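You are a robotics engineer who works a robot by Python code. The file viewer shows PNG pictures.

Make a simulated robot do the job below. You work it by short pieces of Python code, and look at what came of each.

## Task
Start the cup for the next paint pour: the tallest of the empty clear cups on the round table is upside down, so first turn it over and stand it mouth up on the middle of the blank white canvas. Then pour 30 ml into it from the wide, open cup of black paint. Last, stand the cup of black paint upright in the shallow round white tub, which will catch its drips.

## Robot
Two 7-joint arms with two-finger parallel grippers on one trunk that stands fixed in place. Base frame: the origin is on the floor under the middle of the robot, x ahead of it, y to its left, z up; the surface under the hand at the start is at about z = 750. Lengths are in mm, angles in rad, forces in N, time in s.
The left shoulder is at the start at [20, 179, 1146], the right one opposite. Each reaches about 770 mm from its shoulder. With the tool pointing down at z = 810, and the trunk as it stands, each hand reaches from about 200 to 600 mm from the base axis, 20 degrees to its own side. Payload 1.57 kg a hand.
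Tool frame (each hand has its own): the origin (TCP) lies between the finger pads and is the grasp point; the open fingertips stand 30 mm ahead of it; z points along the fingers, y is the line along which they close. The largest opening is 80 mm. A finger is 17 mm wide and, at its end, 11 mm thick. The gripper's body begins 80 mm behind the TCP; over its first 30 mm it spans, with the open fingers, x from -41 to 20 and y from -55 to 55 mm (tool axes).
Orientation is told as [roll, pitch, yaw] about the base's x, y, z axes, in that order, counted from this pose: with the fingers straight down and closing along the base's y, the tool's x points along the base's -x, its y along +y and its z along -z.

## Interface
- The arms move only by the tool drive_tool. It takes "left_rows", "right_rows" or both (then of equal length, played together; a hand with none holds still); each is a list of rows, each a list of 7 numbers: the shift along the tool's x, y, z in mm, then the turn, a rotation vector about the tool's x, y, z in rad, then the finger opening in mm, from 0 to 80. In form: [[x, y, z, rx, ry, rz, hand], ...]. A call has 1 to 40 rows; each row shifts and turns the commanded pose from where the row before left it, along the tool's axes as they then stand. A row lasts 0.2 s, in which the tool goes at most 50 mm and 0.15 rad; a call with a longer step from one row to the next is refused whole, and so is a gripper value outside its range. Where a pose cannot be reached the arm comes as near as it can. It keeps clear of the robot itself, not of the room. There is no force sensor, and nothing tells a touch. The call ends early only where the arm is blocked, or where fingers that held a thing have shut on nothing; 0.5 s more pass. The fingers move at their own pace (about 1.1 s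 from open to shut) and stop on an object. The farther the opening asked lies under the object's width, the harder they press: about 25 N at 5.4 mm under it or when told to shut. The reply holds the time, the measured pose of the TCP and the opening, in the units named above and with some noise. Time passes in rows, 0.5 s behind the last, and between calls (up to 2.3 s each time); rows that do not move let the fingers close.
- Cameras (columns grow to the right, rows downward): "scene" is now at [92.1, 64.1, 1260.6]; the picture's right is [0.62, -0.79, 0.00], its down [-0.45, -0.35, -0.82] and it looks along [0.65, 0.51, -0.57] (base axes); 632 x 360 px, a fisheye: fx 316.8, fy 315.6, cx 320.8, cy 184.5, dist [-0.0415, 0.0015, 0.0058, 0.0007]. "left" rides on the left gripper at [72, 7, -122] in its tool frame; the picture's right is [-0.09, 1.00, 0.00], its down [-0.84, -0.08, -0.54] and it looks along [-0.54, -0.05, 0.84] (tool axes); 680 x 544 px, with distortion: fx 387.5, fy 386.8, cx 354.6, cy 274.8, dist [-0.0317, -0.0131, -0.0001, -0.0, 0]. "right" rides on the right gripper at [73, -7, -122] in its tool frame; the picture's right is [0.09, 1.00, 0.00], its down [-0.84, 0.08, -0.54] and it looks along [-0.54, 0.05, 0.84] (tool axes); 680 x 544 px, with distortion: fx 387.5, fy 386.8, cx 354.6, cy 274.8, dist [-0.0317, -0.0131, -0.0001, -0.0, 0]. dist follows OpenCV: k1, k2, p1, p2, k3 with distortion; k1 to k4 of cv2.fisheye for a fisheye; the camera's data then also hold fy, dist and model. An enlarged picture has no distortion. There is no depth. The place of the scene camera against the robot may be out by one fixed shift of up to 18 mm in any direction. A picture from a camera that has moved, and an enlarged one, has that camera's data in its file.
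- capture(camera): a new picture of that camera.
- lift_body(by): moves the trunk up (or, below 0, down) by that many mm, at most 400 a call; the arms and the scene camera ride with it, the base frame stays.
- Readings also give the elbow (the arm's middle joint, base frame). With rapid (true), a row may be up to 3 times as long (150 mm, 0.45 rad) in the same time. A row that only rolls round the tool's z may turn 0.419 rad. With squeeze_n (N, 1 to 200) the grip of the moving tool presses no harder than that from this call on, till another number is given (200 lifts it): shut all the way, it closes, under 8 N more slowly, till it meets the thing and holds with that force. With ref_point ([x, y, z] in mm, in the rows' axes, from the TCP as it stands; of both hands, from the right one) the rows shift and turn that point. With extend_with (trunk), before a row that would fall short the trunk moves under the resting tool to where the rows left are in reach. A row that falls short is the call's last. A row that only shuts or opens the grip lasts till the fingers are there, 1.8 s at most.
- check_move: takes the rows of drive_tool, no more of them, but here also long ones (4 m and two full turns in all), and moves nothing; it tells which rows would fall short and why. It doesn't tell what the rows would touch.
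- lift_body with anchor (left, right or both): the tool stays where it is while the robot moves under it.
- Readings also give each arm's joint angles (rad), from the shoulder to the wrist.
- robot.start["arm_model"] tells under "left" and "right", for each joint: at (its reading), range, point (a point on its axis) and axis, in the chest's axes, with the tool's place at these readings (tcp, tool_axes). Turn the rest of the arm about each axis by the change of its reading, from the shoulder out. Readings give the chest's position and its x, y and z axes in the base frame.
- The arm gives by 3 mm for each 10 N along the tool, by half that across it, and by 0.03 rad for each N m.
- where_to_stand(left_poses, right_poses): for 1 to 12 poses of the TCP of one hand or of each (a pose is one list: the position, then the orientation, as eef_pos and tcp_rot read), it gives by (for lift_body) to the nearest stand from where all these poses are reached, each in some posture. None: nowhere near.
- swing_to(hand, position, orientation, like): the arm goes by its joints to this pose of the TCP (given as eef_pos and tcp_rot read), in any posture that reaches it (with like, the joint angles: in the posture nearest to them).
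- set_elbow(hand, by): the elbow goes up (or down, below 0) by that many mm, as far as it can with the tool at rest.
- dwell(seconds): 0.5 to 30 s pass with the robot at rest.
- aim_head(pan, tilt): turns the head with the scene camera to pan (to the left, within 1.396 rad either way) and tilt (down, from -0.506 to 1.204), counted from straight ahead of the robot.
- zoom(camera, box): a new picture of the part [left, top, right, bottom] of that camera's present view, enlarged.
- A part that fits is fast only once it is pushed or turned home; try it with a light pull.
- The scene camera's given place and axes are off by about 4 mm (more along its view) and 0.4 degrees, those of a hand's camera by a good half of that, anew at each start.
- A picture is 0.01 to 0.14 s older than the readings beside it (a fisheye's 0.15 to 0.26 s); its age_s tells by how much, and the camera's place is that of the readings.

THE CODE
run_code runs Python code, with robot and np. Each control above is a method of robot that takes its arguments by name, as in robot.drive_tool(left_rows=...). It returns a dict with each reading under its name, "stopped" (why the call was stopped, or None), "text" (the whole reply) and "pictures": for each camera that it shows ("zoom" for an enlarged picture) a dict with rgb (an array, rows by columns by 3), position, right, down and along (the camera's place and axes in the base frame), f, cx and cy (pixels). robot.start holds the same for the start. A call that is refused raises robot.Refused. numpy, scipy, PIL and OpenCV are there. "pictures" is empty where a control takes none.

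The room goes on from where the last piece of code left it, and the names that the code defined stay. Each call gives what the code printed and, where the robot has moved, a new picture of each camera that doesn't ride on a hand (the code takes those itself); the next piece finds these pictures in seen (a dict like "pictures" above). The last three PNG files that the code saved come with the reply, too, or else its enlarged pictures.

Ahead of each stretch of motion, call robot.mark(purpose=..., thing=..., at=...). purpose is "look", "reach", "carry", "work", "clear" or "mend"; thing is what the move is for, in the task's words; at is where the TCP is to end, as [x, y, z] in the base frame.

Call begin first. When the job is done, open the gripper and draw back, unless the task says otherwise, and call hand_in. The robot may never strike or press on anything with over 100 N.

Request:
begin()

```text
The code runs in /workdir/runs/start0.
time_s: 0.0
left_eef_pos: [403.7, 379.5, 1013.1]
left_tcp_rot: [0.0, -0.001, 0.001]
left_finger_gap: 80.0
left_joint angles: [1.21, 1.115, -0.794, 1.545, 1.386, -2.011, 0.326]
left_elbow: [163.6, 432.3, 1112.9]
right_eef_pos: [461.5, -20.4, 1015.6]
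right_tcp_rot: [0.002, -0.001, -0.001]
right_finger_gap: 80.0
right_joint angles: [1.653, 0.284, -1.421, 1.325, -1.536, 1.756, -2.089]
right_elbow: [307.0, -233.9, 1169.8]
trunk travel left (down, up): [-199.0, 371.0]
chest position: [0.7, -0.5, 1145.8]
chest axes: [[1.0, -0.0004, 0.0], [0.0004, 1.0, 0.0], [0.0, 0.0, 1.0]]
head pan, tilt: [0.663, 0.602]
at 0 s; pictures: scene
```

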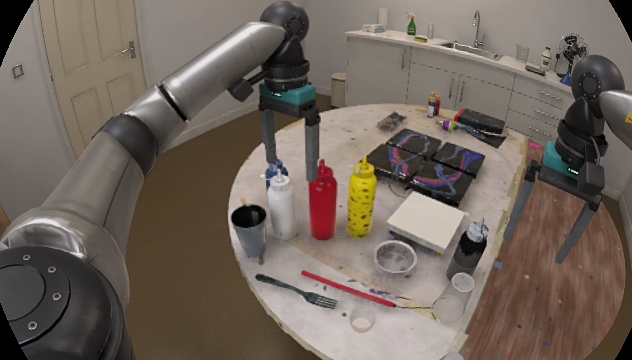

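```python
import json
from PIL import Image
print(robot.start.keys())
print(robot.start['arm_model'])
P={}
for c in ['scene','left','right']:
    r=robot.capture(camera=c)
    p=r['pictures'][c]; P[c]=p
    print(c,{k:v for k,v in p.items() if k!='rgb'})
    im=Image.fromarray(p['rgb']); im=im.resize((im.width*2,im.height*2),Image.LANCZOS); im.save(f'{c}0.png')
```

```text
dict_keys(['stopped', 'text', 'time_s', 'left_eef_pos', 'left_tcp_rot', 'left_finger_gap', 'left_joint angles', 'left_elbow', 'right_eef_pos', 'right_tcp_rot', 'right_finger_gap', 'right_joint angles', 'right_elbow', 'trunk travel left (down, up)', 'chest position', 'chest axes', 'head pan, tilt', 'pictures', 'arm_model'])
{'left': {'at': [1.20986, 1.11614, -0.7943, 1.54531, 1.38649, -2.0101, 0.32638], 'range': [[-1.15192, 2.96706], [-0.40143, 2.56563], [-2.56563, 2.56563], [0.03491, 2.51327], [-2.86234, 2.86234], [-2.00713, 2.00713], [-3.00197, 3.00197]], 'point': [[20.0, 113.2, 0.0], [20.0, 179.2, 0.0], [55.9, 257.7, -13.5], [163.6, 432.0, -33.0], [248.4, 432.6, -1.1], [405.1, 379.6, 76.6], [405.1, 379.6, 21.6]], 'axis': [[0.0, -1.0, 0.0], [0.3531, 0.0, 0.9356], [-0.4109, -0.8984, 0.1551], [0.3371, -0.3078, -0.8897], [-0.8573, 0.2903, -0.4252], [-0.3208, -0.9472, 0.0001], [0.0001, 0.0, 1.0]], 'slides': [False, False, False, False, False, False, False], 'tcp': [405.1, 379.6, -133.4], 'tool_axes': [[-1.0, 0.0002, 0.0001], [0.0002, 1.0, 0.0], [-0.0001, 0.0, -1.0]]}, 'right': {'at': [1.65283, 0.28466, -1.42157, 1.32558, -1.53519, 1.75667, -2.08968], 'range': [[-1.15192, 2.96706], [-0.40143, 2.56563], [-2.56563, 2.56563], [0.03491, 2.51327], [-2.86234, 2.86234], [-2.00713, 2.00713], [-3.00197, 3.00197]], 'point': [[20.0, -113.2, 0.0], [20.0, -179.2, 0.0], [103.6, -203.8, 6.9], [306.0, -234.1, 27.7], [372.5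, -175.0, 44.6], [461.9, -19.2, 78.4], [461.9, -19.2, 23.4]], 'axis': [[0.0, -1.0, 0.0], [0.0819, 0.0, -0.9966], [0.9565, -0.2808, 0.0786], [-0.1226, -0.1428, 0.9821], [0.4889, 0.8525, 0.1849], [-0.8675, 0.4974, 0.0002], [-0.0001, 0.0002, -1.0]], 'slides': [False, False, False, False, False, False, False], 'tcp': [461.9, -19.2, -131.6], 'tool_axes': [[-1.0, 0.0019, 0.0001], [0.0019, 1.0, 0.0002], [-0.0001, 0.0002, -1.0]]}}
scene {'position': array([  92.1,   64.1, 1260.6]), 'right': array([ 0.6153, -0.7883,  0.    ]), 'down': array([-0.446 , -0.3481, -0.8246]), 'along': array([ 0.65  ,  0.5073, -0.5658]), 'f': 316.8, 'cx': 320.8, 'cy': 184.5, 'fy': 315.6, 'dist': array([-0.0415,  0.0015,  0.0058,  0.0007]), 'model': 'fisheye', 'age_s': 0.232}
left {'position': array([ 333.8,  386.7, 1133.5]), 'right': array([9.320e-02, 9.957e-01, 1.000e-04]), 'down': array([ 0.8367, -0.0784,  0.5419]), 'along': array([ 0.5396, -0.0504, -0.8404]), 'f': 387.5, 'cx': 354.6, 'cy': 274.8, 'fy': 386.8, 'dist': array([-0.0317, -0.0131, -0.0001, -0.    ,  0.    ]), 'model': 'radial', 'age_s': 0.031}
right {'position': array([ 388.9,  -24.5, 1134.4]), 'right': array([-9.01e-02,  9.96e-01, -5.00e-04]), 'down': array([0.8365, 0.076 , 0.5426]), 'along': array([ 0.5405,  0.0485, -0.8399]), 'f': 387.5, 'cx': 354.6, 'cy': 274.8, 'fy': 386.8, 'dist': array([-0.0317, -0.0131, -0.0001, -0.    ,  0.    ]), 'model': 'radial', 'age_s': 0.053}
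at 0 s; pictures: scene0.png, left0.png, right0.png
```

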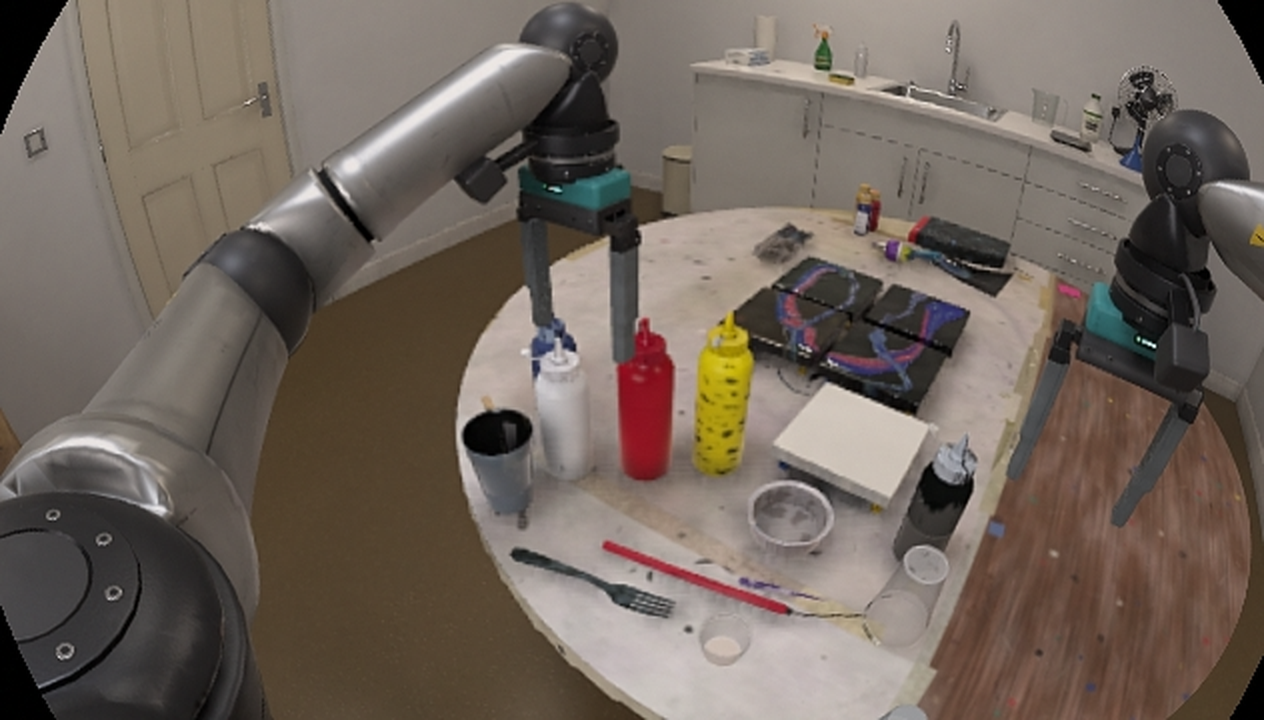

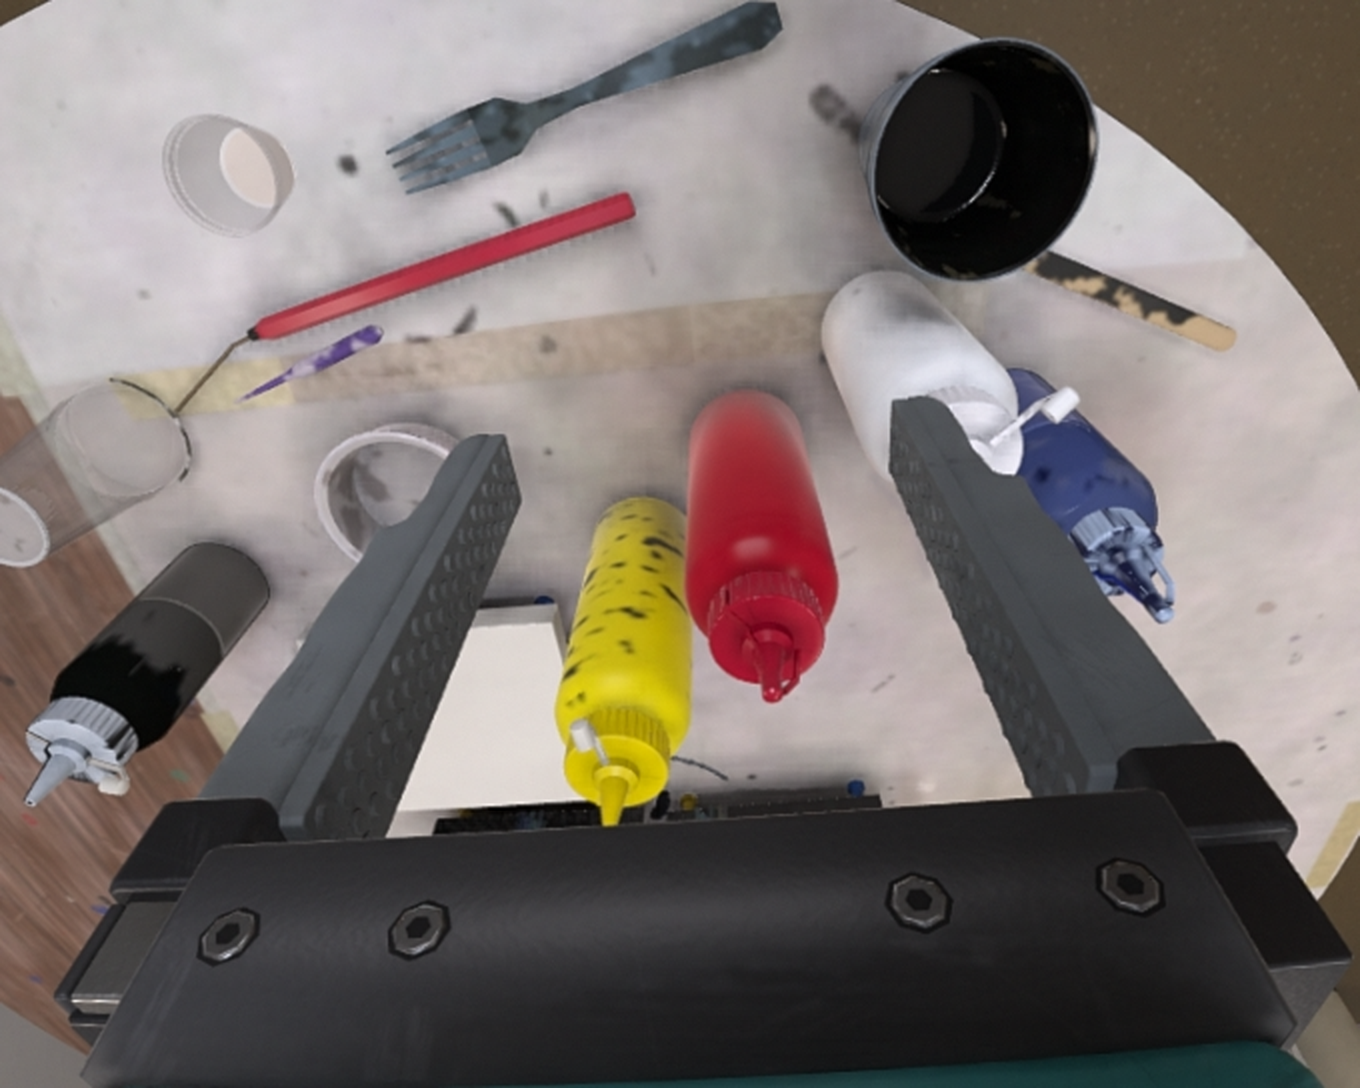

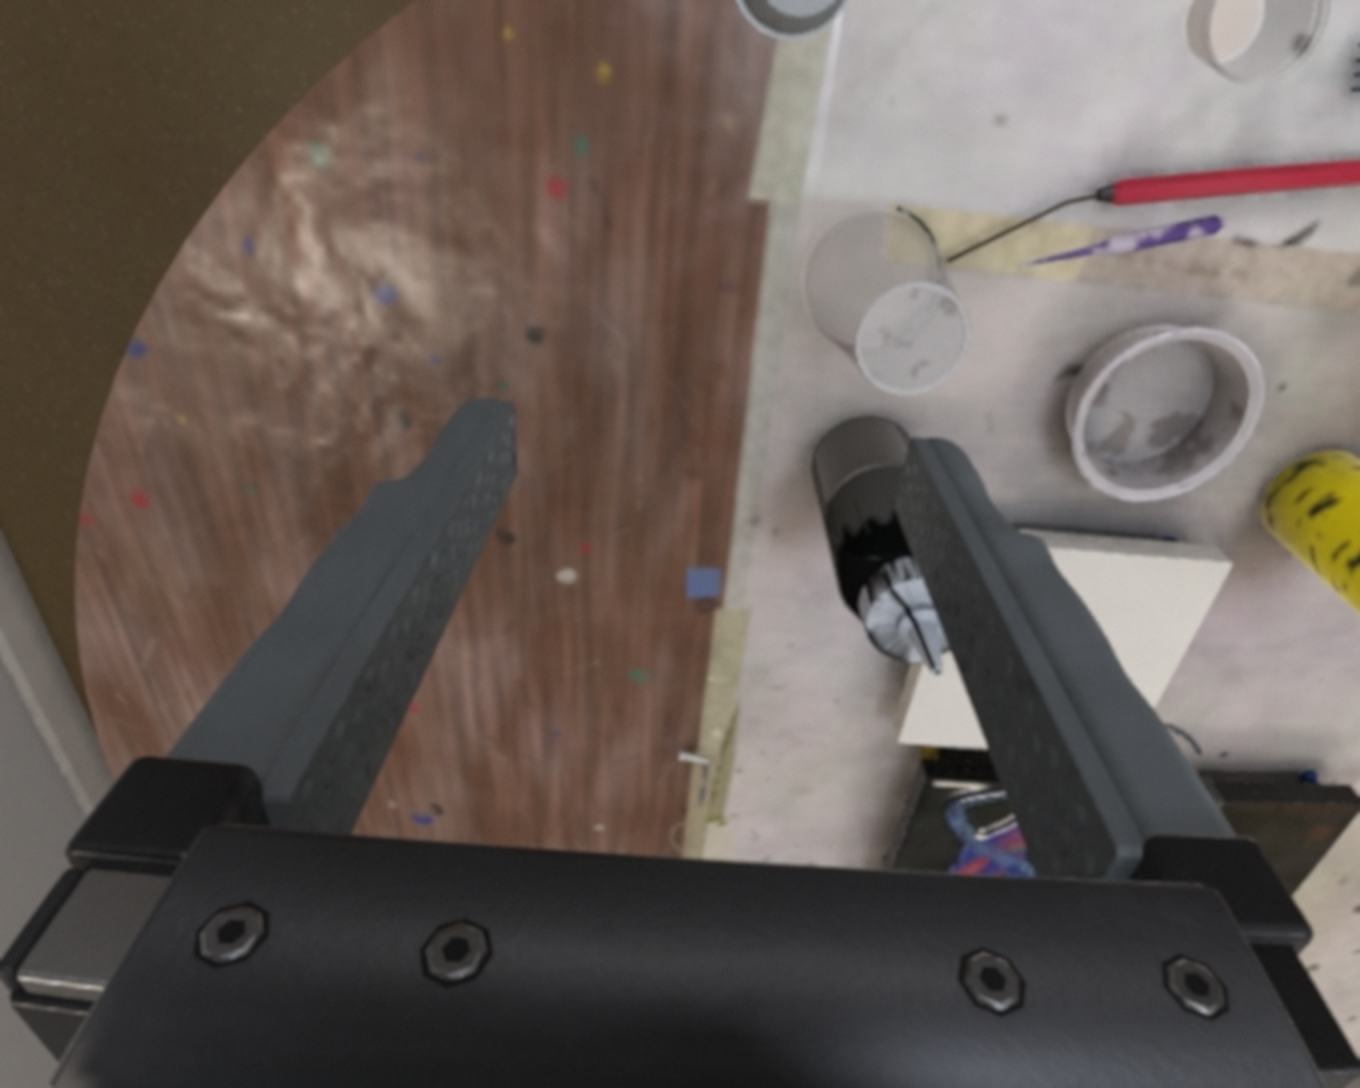

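```python
import cv2
from scipy.spatial.transform import Rotation as Rot
from scipy.optimize import least_squares
def Kmat(p): return np.array([[p['f'],0,p['cx']],[0,p.get('fy',p['f']),p['cy']],[0,0,1.]])
def Rc(p):
    R=np.array([p['right'],p['down'],p['along']],float)
    u,s,vt=np.linalg.svd(R); return u@vt
def ray(p,uv):
    uv=np.array(uv,float).reshape(-1,1,2)
    m=p.get('model')
    if m=='fisheye': n=cv2.fisheye.undistortPoints(uv,Kmat(p),np.array(p['dist'],float))
    elif m=='radial': n=cv2.undistortPoints(uv,Kmat(p),np.array(p['dist'],float))
    else: n=cv2.undistortPoints(uv,Kmat(p),None)
    n=n.reshape(-1,2); d=np.c_[n,np.ones(len(n))]@Rc(p)
    return d/np.linalg.norm(d,axis=1)[:,None]
def proj(p,X):
    X=np.array(X,float).reshape(-1,3); c=(X-p['position'])@Rc(p).T
    m=p.get('model'); z=np.zeros(3)
    if m=='fisheye': uv,_=cv2.fisheye.projectPoints(c.reshape(-1,1,3),z,z,Kmat(p),np.array(p['dist'],float))
    elif m=='radial': uv,_=cv2.projectPoints(c,z,z,Kmat(p),np.array(p['dist'],float))
    else: uv,_=cv2.projectPoints(c,z,z,Kmat(p),None)
    return uv.reshape(-1,2)
def onz(p,uv,z):
    d=ray(p,uv); o=np.array(p['position'],float); return o+d*((z-o[2])/d[:,2])[:,None]
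def tri(obs):
    A=np.zeros((3,3));b=np.zeros(3);L=[]
    for p,uv in obs:
        d=ray(p,uv)[0];o=np.array(p['position'],float);M=np.eye(3)-np.outer(d,d);A+=M;b+=M@o;L.append((M,o))
    X=np.linalg.solve(A,b); return X.round(1),[round(float(np.linalg.norm(M@(X-o))),1) for M,o in L]
Z={}
def zm(name,cam,box,save=True):
    r=robot.zoom(camera=cam,box=box); p=r['pictures']['zoom']; Z[name]=p
    if save: Image.fromarray(p['rgb']).save(name+'.png')
    print(name,p['rgb'].shape,{k:v for k,v in p.items() if k!='rgb'})
    return p
zm('s_black','scene',[210,185,300,275])
zm('s_clear','scene',[410,260,510,360])
zm('l_black','left',[410,0,570,160]);
```

```text
s_black (632, 632, 3) {'position': array([  92.1,   64.1, 1260.6]), 'right': array([ 0.6153, -0.7883,  0.    ]), 'down': array([-0.446 , -0.3481, -0.8246]), 'along': array([ 0.65  ,  0.5073, -0.5658]), 'f': 2015.1, 'cx': 764.2, 'cy': 0.8, 'age_s': 0.232}
s_clear (632, 632, 3) {'position': array([  92.1,   64.1, 1260.6]), 'right': array([ 0.6153, -0.7883,  0.    ]), 'down': array([-0.446 , -0.3481, -0.8246]), 'along': array([ 0.65  ,  0.5073, -0.5658]), 'f': 1224.8, 'cx': -364.0, 'cy': -302.5, 'age_s': 0.232}
l_black (545, 680, 3) {'position': array([ 333.8,  386.7, 1133.5]), 'right': array([9.320e-02, 9.957e-01, 1.000e-04]), 'down': array([ 0.8367, -0.0784,  0.5419]), 'along': array([ 0.5396, -0.0504, -0.8404]), 'f': 1238.0, 'cx': -106.4, 'cy': 913.8, 'age_s': 0.031}
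at 0 s; pictures: s_black.png, s_clear.png, l_black.png
```

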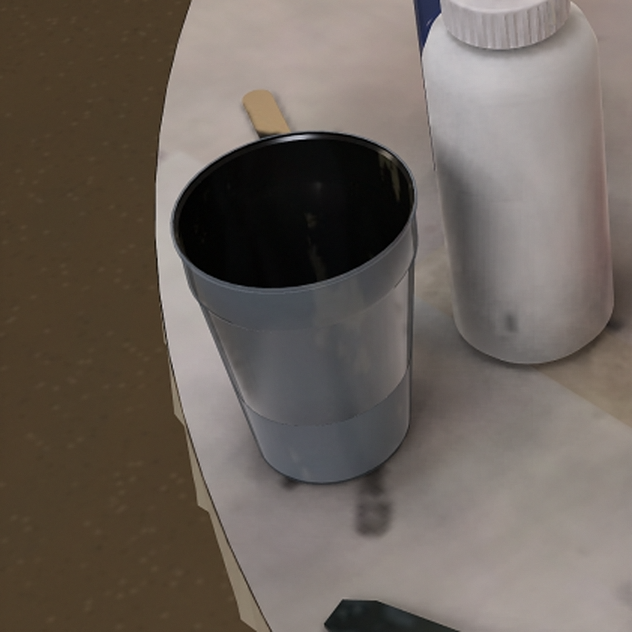

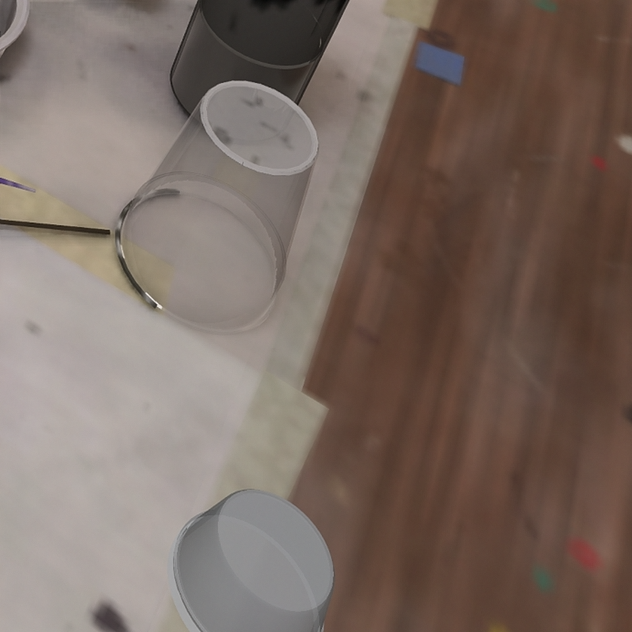

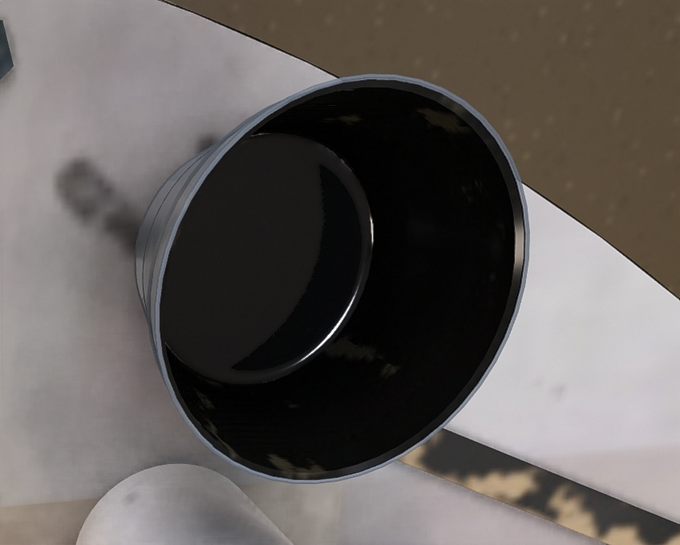

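```python
zm('r_clear','right',[385,90,510,210])
zm('s_near','scene',[380,240,560,360])
zm('s_canvas','scene',[365,180,500,295]);
```

```text
r_clear (545, 680, 3) {'position': array([ 388.9,  -24.5, 1134.4]), 'right': array([-9.01e-02,  9.96e-01, -5.00e-04]), 'down': array([0.8365, 0.076 , 0.5426]), 'along': array([ 0.5405,  0.0485, -0.8399]), 'f': 1719.9, 'cx': -77.8, 'cy': 833.6, 'age_s': 0.053}
s_near (632, 632, 3) {'position': array([  92.1,   64.1, 1260.6]), 'right': array([ 0.6153, -0.7883,  0.    ]), 'down': array([-0.446 , -0.3481, -0.8246]), 'along': array([ 0.65  ,  0.5073, -0.5658]), 'f': 644.4, 'cx': -123.7, 'cy': -20.6, 'age_s': 0.232}
s_canvas (632, 632, 3) {'position': array([  92.1,   64.1, 1260.6]), 'right': array([ 0.6153, -0.7883,  0.    ]), 'down': array([-0.446 , -0.3481, -0.8246]), 'along': array([ 0.65  ,  0.5073, -0.5658]), 'f': 1163.3, 'cx': -163.9, 'cy': 78.8, 'age_s': 0.232}
at 0 s; pictures: r_clear.png, s_near.png, s_canvas.png
```

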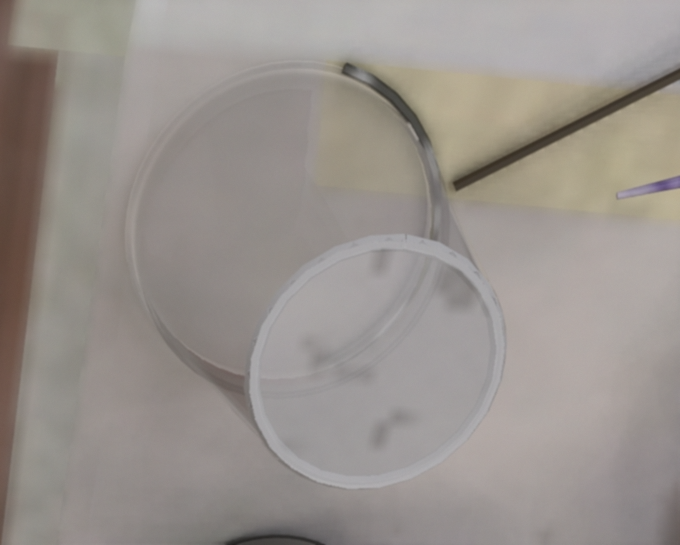

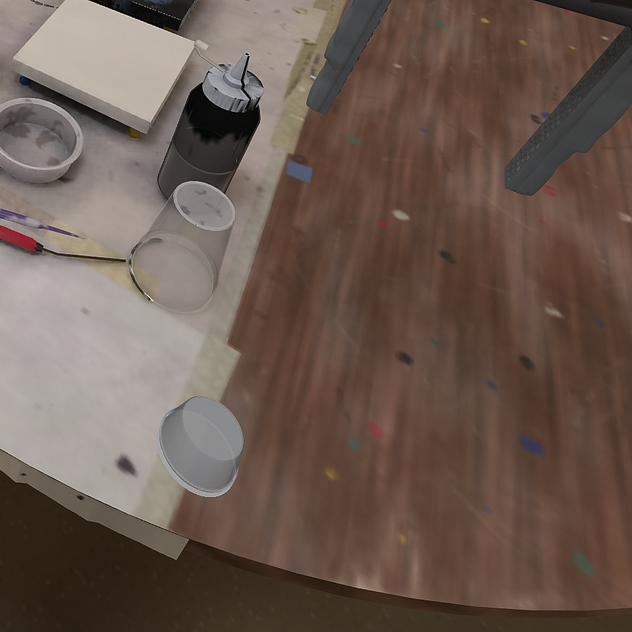

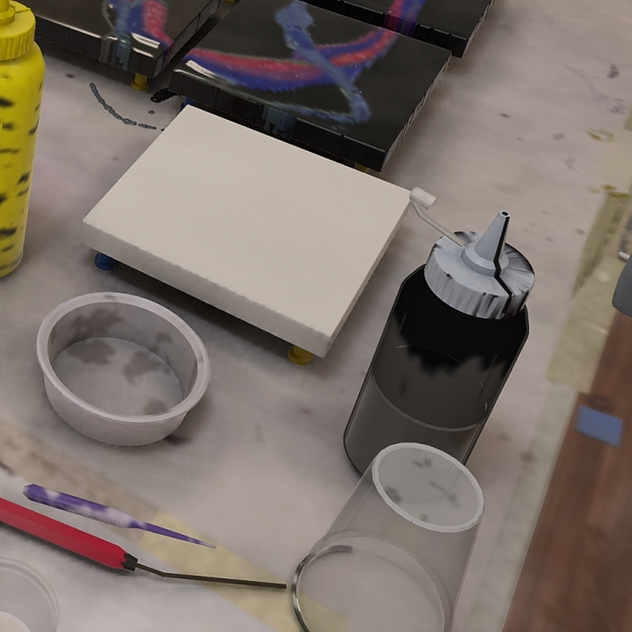

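```python
zm('l_clear','left',[0,150,200,310])
zm('r_tub','right',[480,70,680,300])
zm('s_mid','scene',[250,240,430,350]);
```

```text
l_clear (545, 680, 3) {'position': array([ 333.8,  386.7, 1133.5]), 'right': array([9.320e-02, 9.957e-01, 1.000e-04]), 'down': array([ 0.8367, -0.0784,  0.5419]), 'along': array([ 0.5396, -0.0504, -0.8404]), 'f': 1217.3, 'cx': 1168.5, 'cy': 420.9, 'age_s': 0.031}
r_tub (545, 680, 3) {'position': array([ 388.9,  -24.5, 1134.4]), 'right': array([-9.01e-02,  9.96e-01, -5.00e-04]), 'down': array([0.8365, 0.076 , 0.5426]), 'along': array([ 0.5405,  0.0485, -0.8399]), 'f': 872.7, 'cx': -187.6, 'cy': 486.3, 'age_s': 0.053}
s_mid (632, 632, 3) {'position': array([  92.1,   64.1, 1260.6]), 'right': array([ 0.6153, -0.7883,  0.    ]), 'down': array([-0.446 , -0.3481, -0.8246]), 'along': array([ 0.65  ,  0.5073, -0.5658]), 'f': 953.9, 'cx': 243.6, 'cy': -64.5, 'age_s': 0.232}
at 0 s; pictures: l_clear.png, r_tub.png, s_mid.png
```

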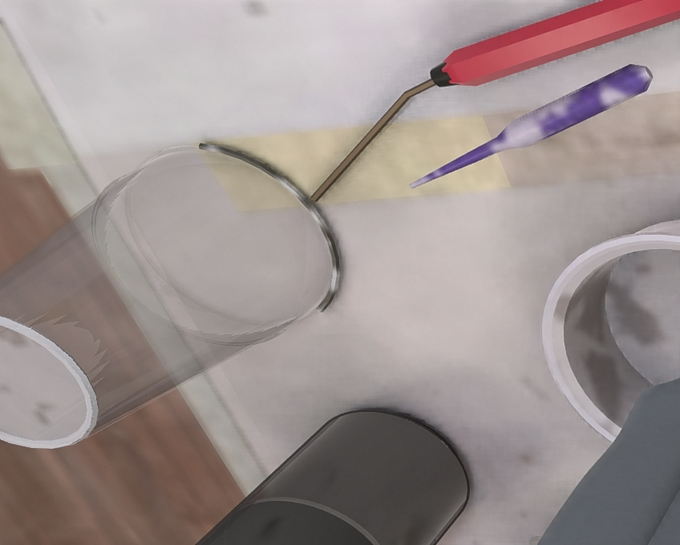

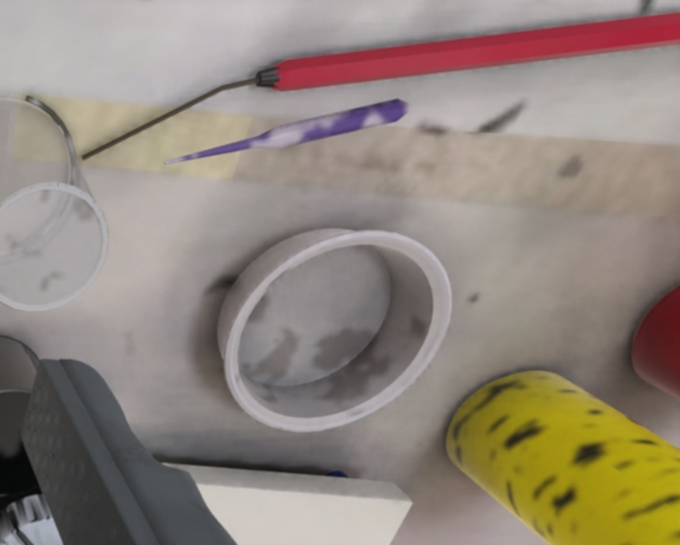

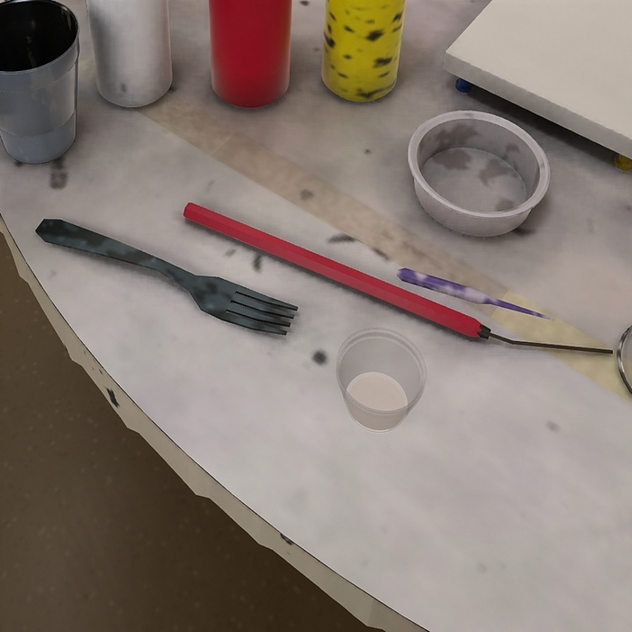

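```python
zm('l_mid','left',[60,0,400,220])
zm('s_bot','scene',[220,140,390,270])
zm('l_all','left',[0,0,680,544]);
```

```text
l_mid (545, 680, 3) {'position': array([ 333.8,  386.7, 1133.5]), 'right': array([9.320e-02, 9.957e-01, 1.000e-04]), 'down': array([ 0.8367, -0.0784,  0.5419]), 'along': array([ 0.5396, -0.0504, -0.8404]), 'f': 733.9, 'cx': 592.2, 'cy': 594.3, 'age_s': 0.031}
s_bot (632, 632, 3) {'position': array([  92.1,   64.1, 1260.6]), 'right': array([ 0.6153, -0.7883,  0.    ]), 'down': array([-0.446 , -0.3481, -0.8246]), 'along': array([ 0.65  ,  0.5073, -0.5658]), 'f': 1109.5, 'cx': 378.0, 'cy': 236.8, 'age_s': 0.232}
l_all (545, 680, 3) {'position': array([ 333.8,  386.7, 1133.5]), 'right': array([9.320e-02, 9.957e-01, 1.000e-04]), 'down': array([ 0.8367, -0.0784,  0.5419]), 'along': array([ 0.5396, -0.0504, -0.8404]), 'f': 355.5, 'cx': 357.0, 'cy': 275.5, 'age_s': 0.031}
at 0 s; pictures: l_mid.png, s_bot.png, l_all.png
```

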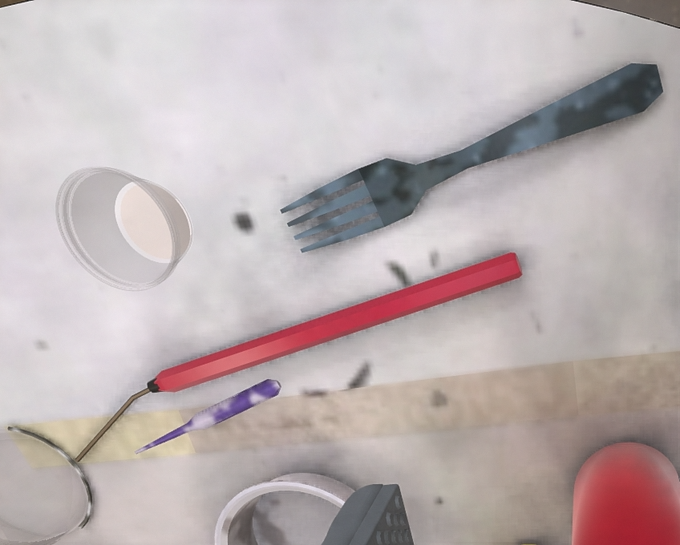

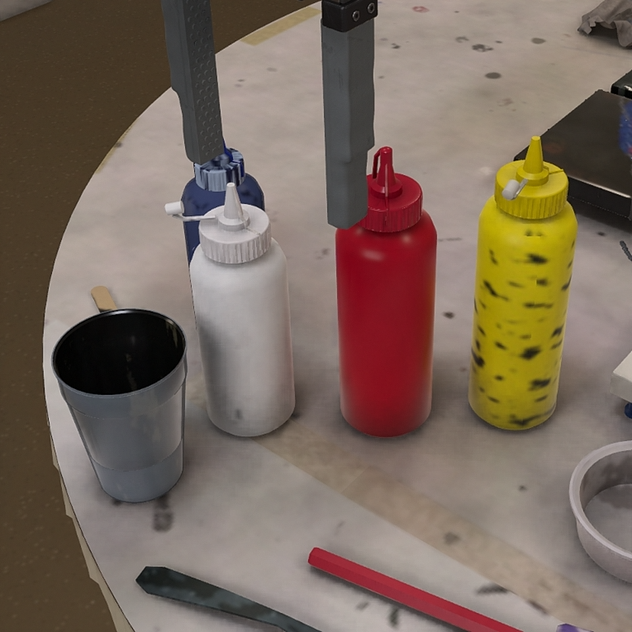

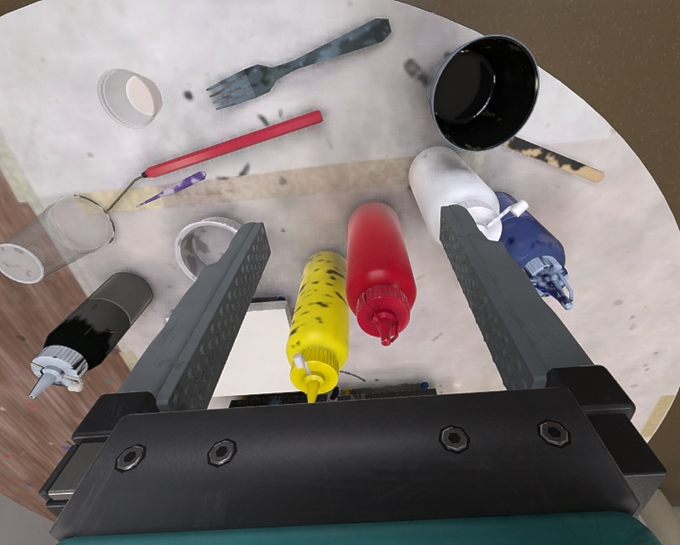

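```python
Z['R']=P['right'];Z['L']=P['left'];Z['S']=P['scene']
cor={
'wire':[('r_clear',(455,187)),('s_clear',(110,232)),('l_clear',(314,199))],
'pip':[('l_clear',(411,186)),('r_tub',(165,163)),('s_canvas',(215,547))],
'sp1':[('l_mid',(243,221)),('s_mid',(319.5,357))],
'sp2':[('l_mid',(41,345)),('s_mid',(552,426)),('R',(499.7,59.7))],
'sp3':[('l_mid',(439,501)),('s_mid',(368,151)),('r_tub',(473,298))],
'sp4':[('l_mid',(440,398)),('s_mid',(306,194)),('r_tub',(571,168))],
'btip':[('l_all',(31,396)),('s_canvas',(506,213.5)),('R',(468,334))],
'blue':[('R',(351.3,291.3)),('s_clear',(440,63))],
'cnl':[('r_tub',(412,503)),('s_canvas',(82,221)),('L',(277,311))],
'sp5':[('l_black',(80,184)),('s_black',(373,517))],
'stick':[('l_all',(603,178)),('s_black',(257,91))],
'rtip':[('l_all',(386,343)),('s_bot',(386,149))],
'rimend':[('r_clear',(345,68)),('s_clear',(160,307)),('l_clear',(201,146))],
'wcap':[('l_all',(519,208)),('s_bot',(174,209))],
}
for k,v in cor.items(): print(k,tri([(Z[n],uv) for n,uv in v]))
def adj(p,x):
    q=dict(p); q['position']=np.array(p['position'])+x[:3]; R=Rot.from_rotvec(x[3:6]).as_matrix()
    for k in ['right','down','along']: q[k]=R@np.array(p[k])
    return q
ci={'s':0,'l':1,'r':2}
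keys=list(cor)
X0=np.array([tri([(Z[n],uv) for n,uv in cor[k]])[0] for k in keys])
flat=['sp1','sp2','sp3','sp4','sp5','blue']
def res(x):
    r=[]
    C=x[:18].reshape(3,6);zt=x[18];X=x[19:].reshape(-1,3)
    for k,Xi in zip(keys,X):
        for n,uv in cor[k]:
            p=adj(Z[n],C[ci[n[0].lower()]]); r+=list((proj(p,Xi)[0]-uv)/1.0)
        if k in flat: r.append((Xi[2]-zt)/0.4)
    r+=list(C[0,:3]/10)+list(C[0,3:]/0.007)
    for i in (1,2): r+=list(C[i,:3]/2)+list(C[i,3:]/0.004)
    return np.array(r)
s=least_squares(res,np.r_[np.zeros(18),750,X0.ravel()],loss='soft_l1',x_scale='jac')
np.set_printoptions(suppress=True,precision=4,linewidth=160)
C=s.x[:18].reshape(3,6);print(C,s.x[18],np.abs(s.fun).max(),s.fun.std())
for k,Xi in zip(keys,s.x[19:].reshape(-1,3)): print(k,Xi.round(1))
def A(n): return adj(Z[n],C[ci[n[0].lower()]])
```

```text
wire (array([462. ,  92.9, 761.6]), [2.3, 3.6, 2.2])
pip (array([460.5, 126.8, 762.3]), [2.2, 2.2, 3.6])
sp1 (array([359.7, 222.2, 759.1]), [3.1, 3.1])
sp2 (array([402.1, 102.2, 759.3]), [2.2, 3.4, 2.6])
sp3 (array([505.1, 282.3, 761.2]), [3.0, 4.7, 2.3])
sp4 (array([447.6, 294.7, 761.2]), [3.2, 4.7, 2.3])
btip (array([567.7,  72.1, 926.8]), [1.7, 3.4, 2.0])
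blue (array([644.3,  -4.8, 773.3]), [0.6, 0.6])
cnl (array([592.4, 274. , 796.2]), [2.0, 4.8, 3.0])
sp5 (array([355.5, 431.1, 764.3]), [3.2, 3.2])
stick (array([472.1, 622.8, 775.5]), [3.9, 3.9])
rtip (array([512.8, 389.7, 951.3]), [3.4, 3.4])
rimend (array([441.6,  64.7, 761.2]), [2.4, 4.1, 2.6])
wcap (array([432.9, 480.2, 918.7]), [3.2, 3.2])
[[-5.2203 -0.3813 -0.318  -0.0016  0.0021  0.0051]
 [-0.6114 -0.2137  0.4662 -0.001  -0.0001 -0.0025]
 [ 0.8341  0.2292 -0.4525 -0.0044 -0.0002 -0.0003]] 756.5597967015406 2.4490722979036263 0.4435703074414197
wire [461.   92.  758.7]
pip [459.6 126.  759.3]
sp1 [356.4 221.9 756.4]
sp2 [400.7 101.6 756.5]
sp3 [504.6 282.7 756.7]
sp4 [446.8 295.2 756.5]
btip [566.2  72.  926. ]
blue [656.4  -4.9 756.5]
cnl [591.9 274.1 793.4]
sp5 [353.  433.5 756.7]
stick [474.9 634.3 761.4]
rtip [507.4 389.8 952. ]
rimend [440.5  64.  758.3]
wcap [432.1 484.1 913. ]
at 0 s; pictures: none, as the robot has not moved
```

```python
def circ(c,r,n=180,R=np.eye(3)):
    t=np.linspace(0,2*np.pi,n,endpoint=False); return np.array(c)+np.c_[r*np.cos(t),r*np.sin(t),0*t]@R.T
def fitc(obs,x0,z=None,xy=None):
    def full(x):
        x=x.copy()
        if z is not None: x[2]=z
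        if xy is not None: x[:2]=xy
        return x
    def f(x):
        y=full(x); r=[]
        for p,uv in obs:
            X=onz(p,uv,y[2]); r+=list((np.hypot(X[:,0]-y[0],X[:,1]-y[1])-y[3]))
        return np.r_[r,(x-y)*1e-3]
    s=least_squares(f,np.array(x0,float)); return full(s.x).round(1),round(s.fun.std(),2)
rim=fitc([(A('s_black'),[(171,228),(270,291),(345,279),(400,243),(417,198),(395,153),(318,131),(240,145),(190,183)]),
 (A('l_black'),[(385,74),(470,105),(520,175),(529,240),(505,340),(440,430),(370,473),(305,484),(220,455),(165,385),(153,320),(175,215),(235,130),(305,88)])],[350,480,870,42]);print('black rim',rim)
bb=fitc([(A('s_black'),[(262,452),(285,474),(325,483),(370,473),(398,451),(409,425)])],[350,480,756,30],xy=rim[0][:2]);print('black bottom',bb)
bb2=fitc([(A('s_black'),[(262,452),(285,474),(325,483),(370,473),(398,451),(409,425)])],[350,480,756,30],z=756.5);print('black bottom',bb2)
lv=fitc([(A('l_black'),[(260,132),(310,139),(350,170),(373,230),(360,295),(320,350),(250,383),(195,372),(168,348)])],[350,480,790,30],xy=rim[0][:2]);print('paint level',lv)
lv2=fitc([(A('s_black'),[(248,405),(280,422),(320,425),(365,413),(400,385)])],[350,480,790,30],xy=rim[0][:2]);print('paint level s',lv2)
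ct=fitc([(A('r_clear'),[(395,234),(460,255),(500,305),(505,350),(480,420),(420,475),(355,489),(290,467),(250,410),(250,350),(290,280),(340,245)]),
 (A('s_clear'),[(201,108),(212,87),(240,80),(280,93),(310,120),(318,148),(305,169),(280,175),(240,163),(212,138)]),
 (A('l_clear'),[(0,316),(45,337),(85,377),(98,415),(85,440),(50,448),(10,442)])],[460,60,850,25]);print('clear base',ct)
cr=fitc([(A('r_clear'),[(125,240),(150,150),(210,85),(290,60),(350,64),(410,105),(445,185),(145,315)]),
 (A('s_clear'),[(114,235),(125,272),(158,310),(220,333),(265,320),(125,200)]),
 (A('l_clear'),[(203,142),(270,165),(320,210),(341,265),(325,310),(130,165),(93,215)])],[460,60,757,35]);print('clear rim',cr)
tb=fitc([(A('r_tub'),[(365,230),(420,245),(452,300),(430,360),(370,415),(305,432),(250,415),(224,360),(245,300),(300,252)]),
 (A('s_canvas'),[(37,340),(55,308),(105,293),(160,306),(200,343),(210,375),(190,412),(140,425),(80,405),(47,372)]),
 (A('l_clear'),[(543,330),(560,275),(600,243),(650,233),(560,390),(600,432)])],[520,210,790,45]);print('tub rim',tb)
tbb=fitc([(A('s_canvas'),[(60,358),(85,340),(115,337),(150,351),(175,378),(183,400)]),(A('r_tub'),[(378,255),(391,295),(375,340),(335,374),(285,386),(250,380)])],[520,210,760,35]);print('tub floor',tbb)
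tbi=fitc([(A('r_tub'),[(365,245),(410,260),(433,305),(415,355),(365,400),(305,416),(262,402),(240,360),(255,305),(305,261)]),
 (A('s_canvas'),[(47,342),(63,314),(105,302),(155,312),(190,345),(200,375),(182,403),(140,415),(85,398),(56,370)])],[520,210,790,45]);print('tub rim inner',tbi)
print('canvas',onz(A('s_canvas'),[(82,221),(187,104),(411,190),(329,342)],793.4))
print(onz(A('R'),[(449.5,371)],793.4), tri([(A('R'),(449.5,371)),(A('s_canvas'),(411,190))]))
print('ytip',tri([(A('L'),(304,415)),(A('s_bot'),(535,138))]))
for n,pts in dict(white=[(207,410),(225,430),(252,436),(280,427),(295,403)],red=[(341,408),(358,430),(386,436),(415,427),(431,405)],yel=[(470,400),(488,423),(515,430),(540,424),(555,405)]).items():
    print(n,fitc([(A('s_bot'),pts)],[*onz(A('s_bot'),pts,756.5).mean(0)[:2]+20,756.5,28],z=756.5))
print('blackbottle',fitc([(A('l_clear'),[(335,418),(375,409),(425,425),(460,460),(469,495)])],[566,72,756.5,28],z=758))
print('small cup',fitc([(A('l_mid'),[(55,205),(70,175),(100,167),(150,195),(177,250),(160,283),(130,290),(80,262)]),(A('s_mid'),[(336,368),(350,338),(380,328),(412,342),(427,375),(410,408),(380,416),(350,400)])],[350,170,790,25]))
print('near cup',onz(A('s_near'),[(200,455)],757))
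```

```text
black rim (array([372.5, 473.8, 852.5,  37.8]), np.float64(0.42))
black bottom (array([372.5, 473.8, 755.3,  24.9]), np.float64(0.31))
black bottom (array([372.2, 472.6, 756.5,  24.9]), np.float64(0.21))
paint level (array([372.5, 473.8, 786.1,  27.9]), np.float64(0.31))
paint level s (array([372.5, 473.8, 786. ,  28.5]), np.float64(0.2))
clear base (array([472.5,  57.5, 851. ,  21.4]), np.float64(0.35))
clear rim (array([472.2,  58.3, 761.8,  34.8]), np.float64(1.7))
tub rim (array([517.6, 208.7, 786.5,  45.5]), np.float64(0.64))
tub floor (array([517.9, 209. , 761.2,  35.3]), np.float64(0.78))
tub rim inner (array([516.6, 207.9, 786.8,  39.1]), np.float64(0.59))
canvas [[591.5355 273.7421 793.4   ]
 [743.1511 275.1299 793.4   ]
 [743.6898 127.298  793.4   ]
 [586.9333 124.0454 793.4   ]]
[[740.7928 124.8748 793.4   ]] (array([743.8, 126.6, 792. ]), [1.3, 1.3])
ytip (array([562.5, 327.9, 956.5]), [0.3, 0.3])
white (array([456.8, 461. , 756.5,  28.7]), np.float64(0.37))
red (array([511.8, 392.8, 756.5,  29.6]), np.float64(0.36))
yel (array([566.4, 329.3, 756.5,  27.9]), np.float64(0.16))
blackbottle (array([568.6,  69.8, 758. ,  27.1]), np.float64(0.17))
small cup (array([353. , 181.6, 789.1,  23.9]), np.float64(0.41))
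near cup [[355.862   1.939 757.   ]]
at 0 s; pictures: none, as the robot has not moved
```

```python
AM=robot.start['arm_model']
CH=np.array([0,0,1146.])
def fk(h,q,ch=CH,all=False):
    m=AM[h];R=np.eye(3);t=np.zeros(3);pts=[];ax=[]
    for i in range(7):
        a=np.array(m['axis'][i]);a=a/np.linalg.norm(a);p=np.array(m['point'][i])
        pts.append(R@p+t+ch);ax.append(R@a)
        Ri=Rot.from_rotvec(a*(q[i]-m['at'][i])).as_matrix()
        t=t+R@(p-Ri@p);R=R@Ri
    pos=R@np.array(m['tcp'])+t+ch;Rt=R@np.array(m['tool_axes']).T
    return (pos,Rt,np.array(pts),np.array(ax)) if all else (pos,Rt)
R0=np.diag([-1.,1,-1])
def rpy2R(r): return Rot.from_euler('xyz',r).as_matrix()@R0
def R2rpy(R): return Rot.from_matrix(R@R0.T).as_euler('xyz')
def ik(h,pos,R,q0,ch=CH,w=0.5):
    rg=np.array(AM[h]['range']);q0=np.clip(q0,rg[:,0]+1e-3,rg[:,1]-1e-3);mid=rg.mean(1);hw=(rg[:,1]-rg[:,0])/2
    def f(q):
        p,Rt=fk(h,q,ch);return np.r_[p-pos,300*Rot.from_matrix(Rt@R.T).as_rotvec(),w*(q-q0),0.5*((q-mid)/hw)**4]
    s=least_squares(f,q0,bounds=(rg[:,0],rg[:,1]),max_nfev=60)
    return s.x,np.linalg.norm(s.fun[:6]),np.minimum(s.x-rg[:,0],rg[:,1]-s.x).min()
def unit(v): v=np.array(v,float);return v/np.linalg.norm(v)
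def rv(a,deg): return Rot.from_rotvec(unit(a)*np.radians(deg)).as_matrix()
def side(d,u,p):
    p=np.radians(p);d=unit(d);u=unit(u);z=np.cos(p)*d-np.sin(p)*u;x=-np.cos(p)*u-np.sin(p)*d
    return np.c_[x,np.cross(z,x),z]
def hd(a): a=np.radians(a);return np.array([np.cos(a),np.sin(a),0])
UP=np.array([0,0,1.])
qL=np.array(robot.start['left_joint angles']);qR=np.array(robot.start['right_joint angles'])
print(fk('left',qL)[0],fk('right',qR)[0])
for p in (30,40,50):
    print('pitch',p)
    print(' canvas',ik('left',np.array([666,200,855]),side(hd(0),UP,p),qL))
    print(' tub',ik('left',np.array([517,208,822]),side(hd(0),UP,p),qL))
    for a in (0,20,35): print(' black',a,ik('left',np.array([372,474,820]),side(hd(a),UP,p),qL))
    for sg in (1,-1):
      for a in (-40,-20,0,20,40):
        T=rv(hd(a),sg*72);u=T@UP;n=T@(sg*np.cross(hd(a),UP))
        lip=np.array([666,200,905.]);tcp=lip-37*n-34*u;Rt=T@side(hd(a),UP,p)
        q,e,mg=ik('left',tcp,Rt,qL);pts=fk('left',q,all=True)[2]
        print(' pour',sg,a,tcp.round(),q.round(2),round(e,1),round(mg,2),'wrist',pts[5].round(),'elb',pts[3].round())
```

```text
[ 405.2147  379.3419 1012.6349] [ 462.1551  -18.8635 1014.6271]
pitch 30
 canvas (array([ 0.8211,  0.4664, -0.8154,  1.1537,  0.2234, -0.6685,  0.728 ]), np.float64(0.004067339543629916), np.float64(0.8677843402350448))
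 tub (array([ 0.3369,  0.7497, -0.7034,  1.8393, -0.0366, -0.8574,  1.0024]), np.float64(0.00456055463721754), np.float64(0.6739453574174159))
 black 0 (array([ 0.6248,  1.6381, -1.5416,  1.7344,  1.8002,  0.4044, -0.2466]), np.float64(0.00647524070220112), np.float64(0.7788891180488218))
 black 20 (array([ 0.5842,  1.5925, -1.4705,  1.9177, -0.5033, -0.708 ,  2.2521]), np.float64(0.010375232419062795), np.float64(0.5956025338524493))
 black 35 (array([ 0.4766,  1.4994, -1.2915,  1.9781, -0.218 , -1.0125,  2.1083]), np.float64(0.010421958897442598), np.float64(0.535177637753671))
 pour 1 -40 [694. 234. 930.] [ 0.88  0.59 -0.86  1.04  0.25 -0.11 -0.59] 0.0 0.99 wrist [491. 274. 962.] elb [227. 323. 997.]
 pour 1 -20 [681. 241. 930.] [ 1.05  0.63 -1.32  1.21 -0.37 -0.71  0.41] 0.0 1.03 wrist [476. 210. 962.] elb [ 242.  328. 1027.]
 pour 1 0 [666. 244. 930.] [ 1.19  0.48 -1.56  1.15 -0.19 -1.18  0.53] 0.0 0.83 wrist [484. 144. 962.] elb [ 272.  289. 1045.]
 pour 1 20 [651. 241. 930.] [ 1.26  0.22 -1.69  0.83  0.02 -1.45  0.6 ] 0.0 0.56 wrist [514.  85. 962.] elb [ 296.  215. 1054.]
 pour 1 40 [638. 234. 930.] [ 1.26 -0.14 -1.69  0.2   0.15 -1.47  0.59] 22.0 0.17 wrist [538.  48. 970.] elb [ 289.  111. 1055.]
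 pour -1 -40 [638. 166. 930.] [ 1.16  0.36 -0.56  0.2   2.12 -1.36 -0.48] 31.1 0.17 wrist [529. 347. 974.] elb [ 285.  267. 1056.]
 pour -1 -20 [651. 159. 930.] [ 0.87  0.36 -0.26  0.71  1.81 -0.97 -0.17] 0.0 0.68 wrist [514. 315. 962.] elb [248. 274. 990.]
 pour -1 0 [666. 156. 930.] [ 0.69  0.39 -0.37  1.12  1.44 -0.46  0.38] 0.0 0.79 wrist [484. 256. 962.] elb [215. 279. 952.]
 pour -1 20 [681. 159. 930.] [ 0.6   0.02  0.02  1.22  0.42 -0.44  0.89] 0.0 0.42 wrist [476. 190. 962.] elb [209. 184. 922.]
 pour -1 40 [694. 166. 930.] [ 0.76  0.18 -0.57  1.09 -0.63 -0.65  2.44] 0.0 0.56 wrist [491. 126. 962.] elb [236. 218. 953.]
pitch 40
 canvas (array([ 0.9637,  0.4716, -0.939 ,  1.0765,  0.4936, -0.8024,  0.6192]), np.float64(0.0029513751532704623), np.float64(0.873074151135705))
 tub (array([ 0.5066,  0.7994, -0.8171,  1.8303,  0.2367, -0.9986,  0.9327]), np.float64(0.0034547130978146673), np.float64(0.6829972632988714))
 black 0 (array([-0.5926,  0.9297,  0.4705,  1.7648,  1.1663, -0.6094, -0.1963]), np.float64(0.013876296867105472), np.float64(0.5593054608779797))
 black 20 (array([-0.39  ,  0.6419,  0.4722,  1.9273,  0.5341, -0.8986,  0.2704]), np.float64(0.030384825592536174), np.float64(0.5860033438264842))
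 black 35 (array([ 0.5966,  1.5437, -1.3064,  1.9804,  0.097 , -0.895 ,  1.888 ]), np.float64(0.00664096481301894), np.float64(0.5328853173829107))
 pour 1 -40 [694. 234. 930.] [ 0.93  0.59 -1.01  1.13 -0.2  -0.4  -0.04] 0.0 0.99 wrist [488. 239. 971.] elb [ 234.  322. 1006.]
 pour 1 -20 [681. 241. 930.] [ 1.15  0.55 -1.45  1.18 -0.21 -0.94  0.39] 0.0 0.95 wrist [486. 176. 971.] elb [ 261.  308. 1042.]
 pour 1 0 [666. 244. 930.] [ 1.25  0.35 -1.62  0.99 -0.04 -1.3   0.5 ] 0.0 0.71 wrist [505. 115. 971.] elb [ 288.  253. 1055.]
 pour 1 20 [651. 241. 930.] [ 1.26 -0.1  -1.7   0.21  0.15 -1.3   0.53] 0.6 0.18 wrist [543.  66. 972.] elb [ 292.  122. 1055.]
 pour 1 40 [638. 234. 930.] [ 1.3  -0.15 -1.84  0.2   0.41 -1.57  0.58] 47.4 0.17 wrist [544.  46. 987.] elb [ 292.  110. 1064.]
 pour -1 -40 [638. 166. 930.] [ 1.19  0.35 -0.51  0.2   1.97 -1.48 -0.45] 56.5 0.17 wrist [534. 348. 990.] elb [ 287.  267. 1065.]
 pour -1 -20 [651. 159. 930.] [ 1.16  0.33 -0.59  0.2   2.12 -1.19 -0.41] 8.8 0.17 wrist [534. 331. 975.] elb [ 287.  258. 1057.]
 pour -1 0 [666. 156. 930.] [ 0.79  0.37 -0.31  0.93  1.63 -0.72  0.14] 0.0 0.77 wrist [505. 285. 971.] elb [235. 275. 972.]
 pour -1 20 [681. 159. 930.] [ 0.68  0.27 -0.28  1.16  0.83 -0.44  0.89] 0.0 0.68 wrist [486. 224. 971.] elb [218. 251. 943.]
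 pour -1 40 [694. 166. 930.] [ 0.66 -0.06  0.04  1.16 -0.11 -0.44  1.37] 0.0 0.34 wrist [488. 161. 971.] elb [221. 162. 934.]
pitch 50
 canvas (array([ 1.0939,  0.4181, -1.0106,  0.9134,  0.7206, -0.9218,  0.4756]), np.float64(0.0030190835508878567), np.float64(0.8195299476880527))
 tub (array([ 0.6559,  0.7991, -0.889 ,  1.7737,  0.4821, -1.126 ,  0.8443]), np.float64(0.0025729808320036716), np.float64(0.7395779293134956))
 black 0 (array([ 0.7874,  1.6601, -1.4493,  1.7561,  1.1555, -0.2303,  0.4363]), np.float64(0.004687629306906715), np.float64(0.7571727931488028))
 black 20 (array([ 0.7787,  1.6256, -1.4189,  1.8921,  0.5077, -0.5526,  1.3498]), np.float64(0.007129710306077655), np.float64(0.6211204017966749))
 black 35 (array([ 0.6757,  1.5562, -1.2727,  1.9367,  0.468 , -0.8406,  1.5911]), np.float64(0.005710022566069337), np.float64(0.5765538811067907))
 pour 1 -40 [694. 234. 930.] [ 1.1   0.58 -1.31  1.15 -0.18 -0.68  0.18] 0.0 0.98 wrist [492. 203. 979.] elb [ 253.  316. 1035.]
 pour 1 -20 [681. 241. 930.] [ 1.22  0.44 -1.54  1.07 -0.08 -1.11  0.37] 0.0 0.84 wrist [502. 144. 979.] elb [ 279.  278. 1053.]
 pour 1 0 [666. 244. 930.] [ 1.29  0.18 -1.67  0.71  0.11 -1.35  0.47] 0.0 0.58 wrist [531.  91. 979.] elb [ 299.  203. 1062.]
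 pour 1 20 [651. 241. 930.] [ 1.29 -0.12 -1.66  0.2   0.21 -1.41  0.47] 26.4 0.17 wrist [547.  60. 988.] elb [ 294.  117. 1064.]
 pour 1 40 [638. 234. 930.] [ 1.32 -0.14 -1.76  0.2   0.42 -1.67  0.55] 73.4 0.17 wrist [ 548.   48. 1003.] elb [ 295.  111. 1072.]
 pour -1 -40 [638. 166. 930.] [ 1.23  0.36 -0.65  0.2   2.02 -1.57 -0.43] 82.4 0.17 wrist [ 539.  345. 1006.] elb [ 290.  265. 1073.]
 pour -1 -20 [651. 159. 930.] [ 1.2   0.34 -0.65  0.2   2.1  -1.31 -0.37] 34.8 0.17 wrist [538. 335. 991.] elb [ 289.  260. 1065.]
 pour -1 0 [666. 156. 930.] [ 0.98  0.33 -0.3   0.58  1.74 -0.98 -0.08] 0.0 0.54 wrist [531. 309. 979.] elb [ 266.  266. 1014.]
 pour -1 20 [681. 159. 930.] [ 0.78  0.38 -0.42  1.03  1.35 -0.51  0.55] 0.0 0.78 wrist [502. 256. 979.] elb [232. 277. 970.]
 pour -1 40 [694. 166. 930.] [ 0.69  0.12 -0.14  1.15  0.34 -0.49  1.21] 0.0 0.53 wrist [492. 197. 979.] elb [225. 212. 940.]
at 0 s; pictures: none, as the robot has not moved
```

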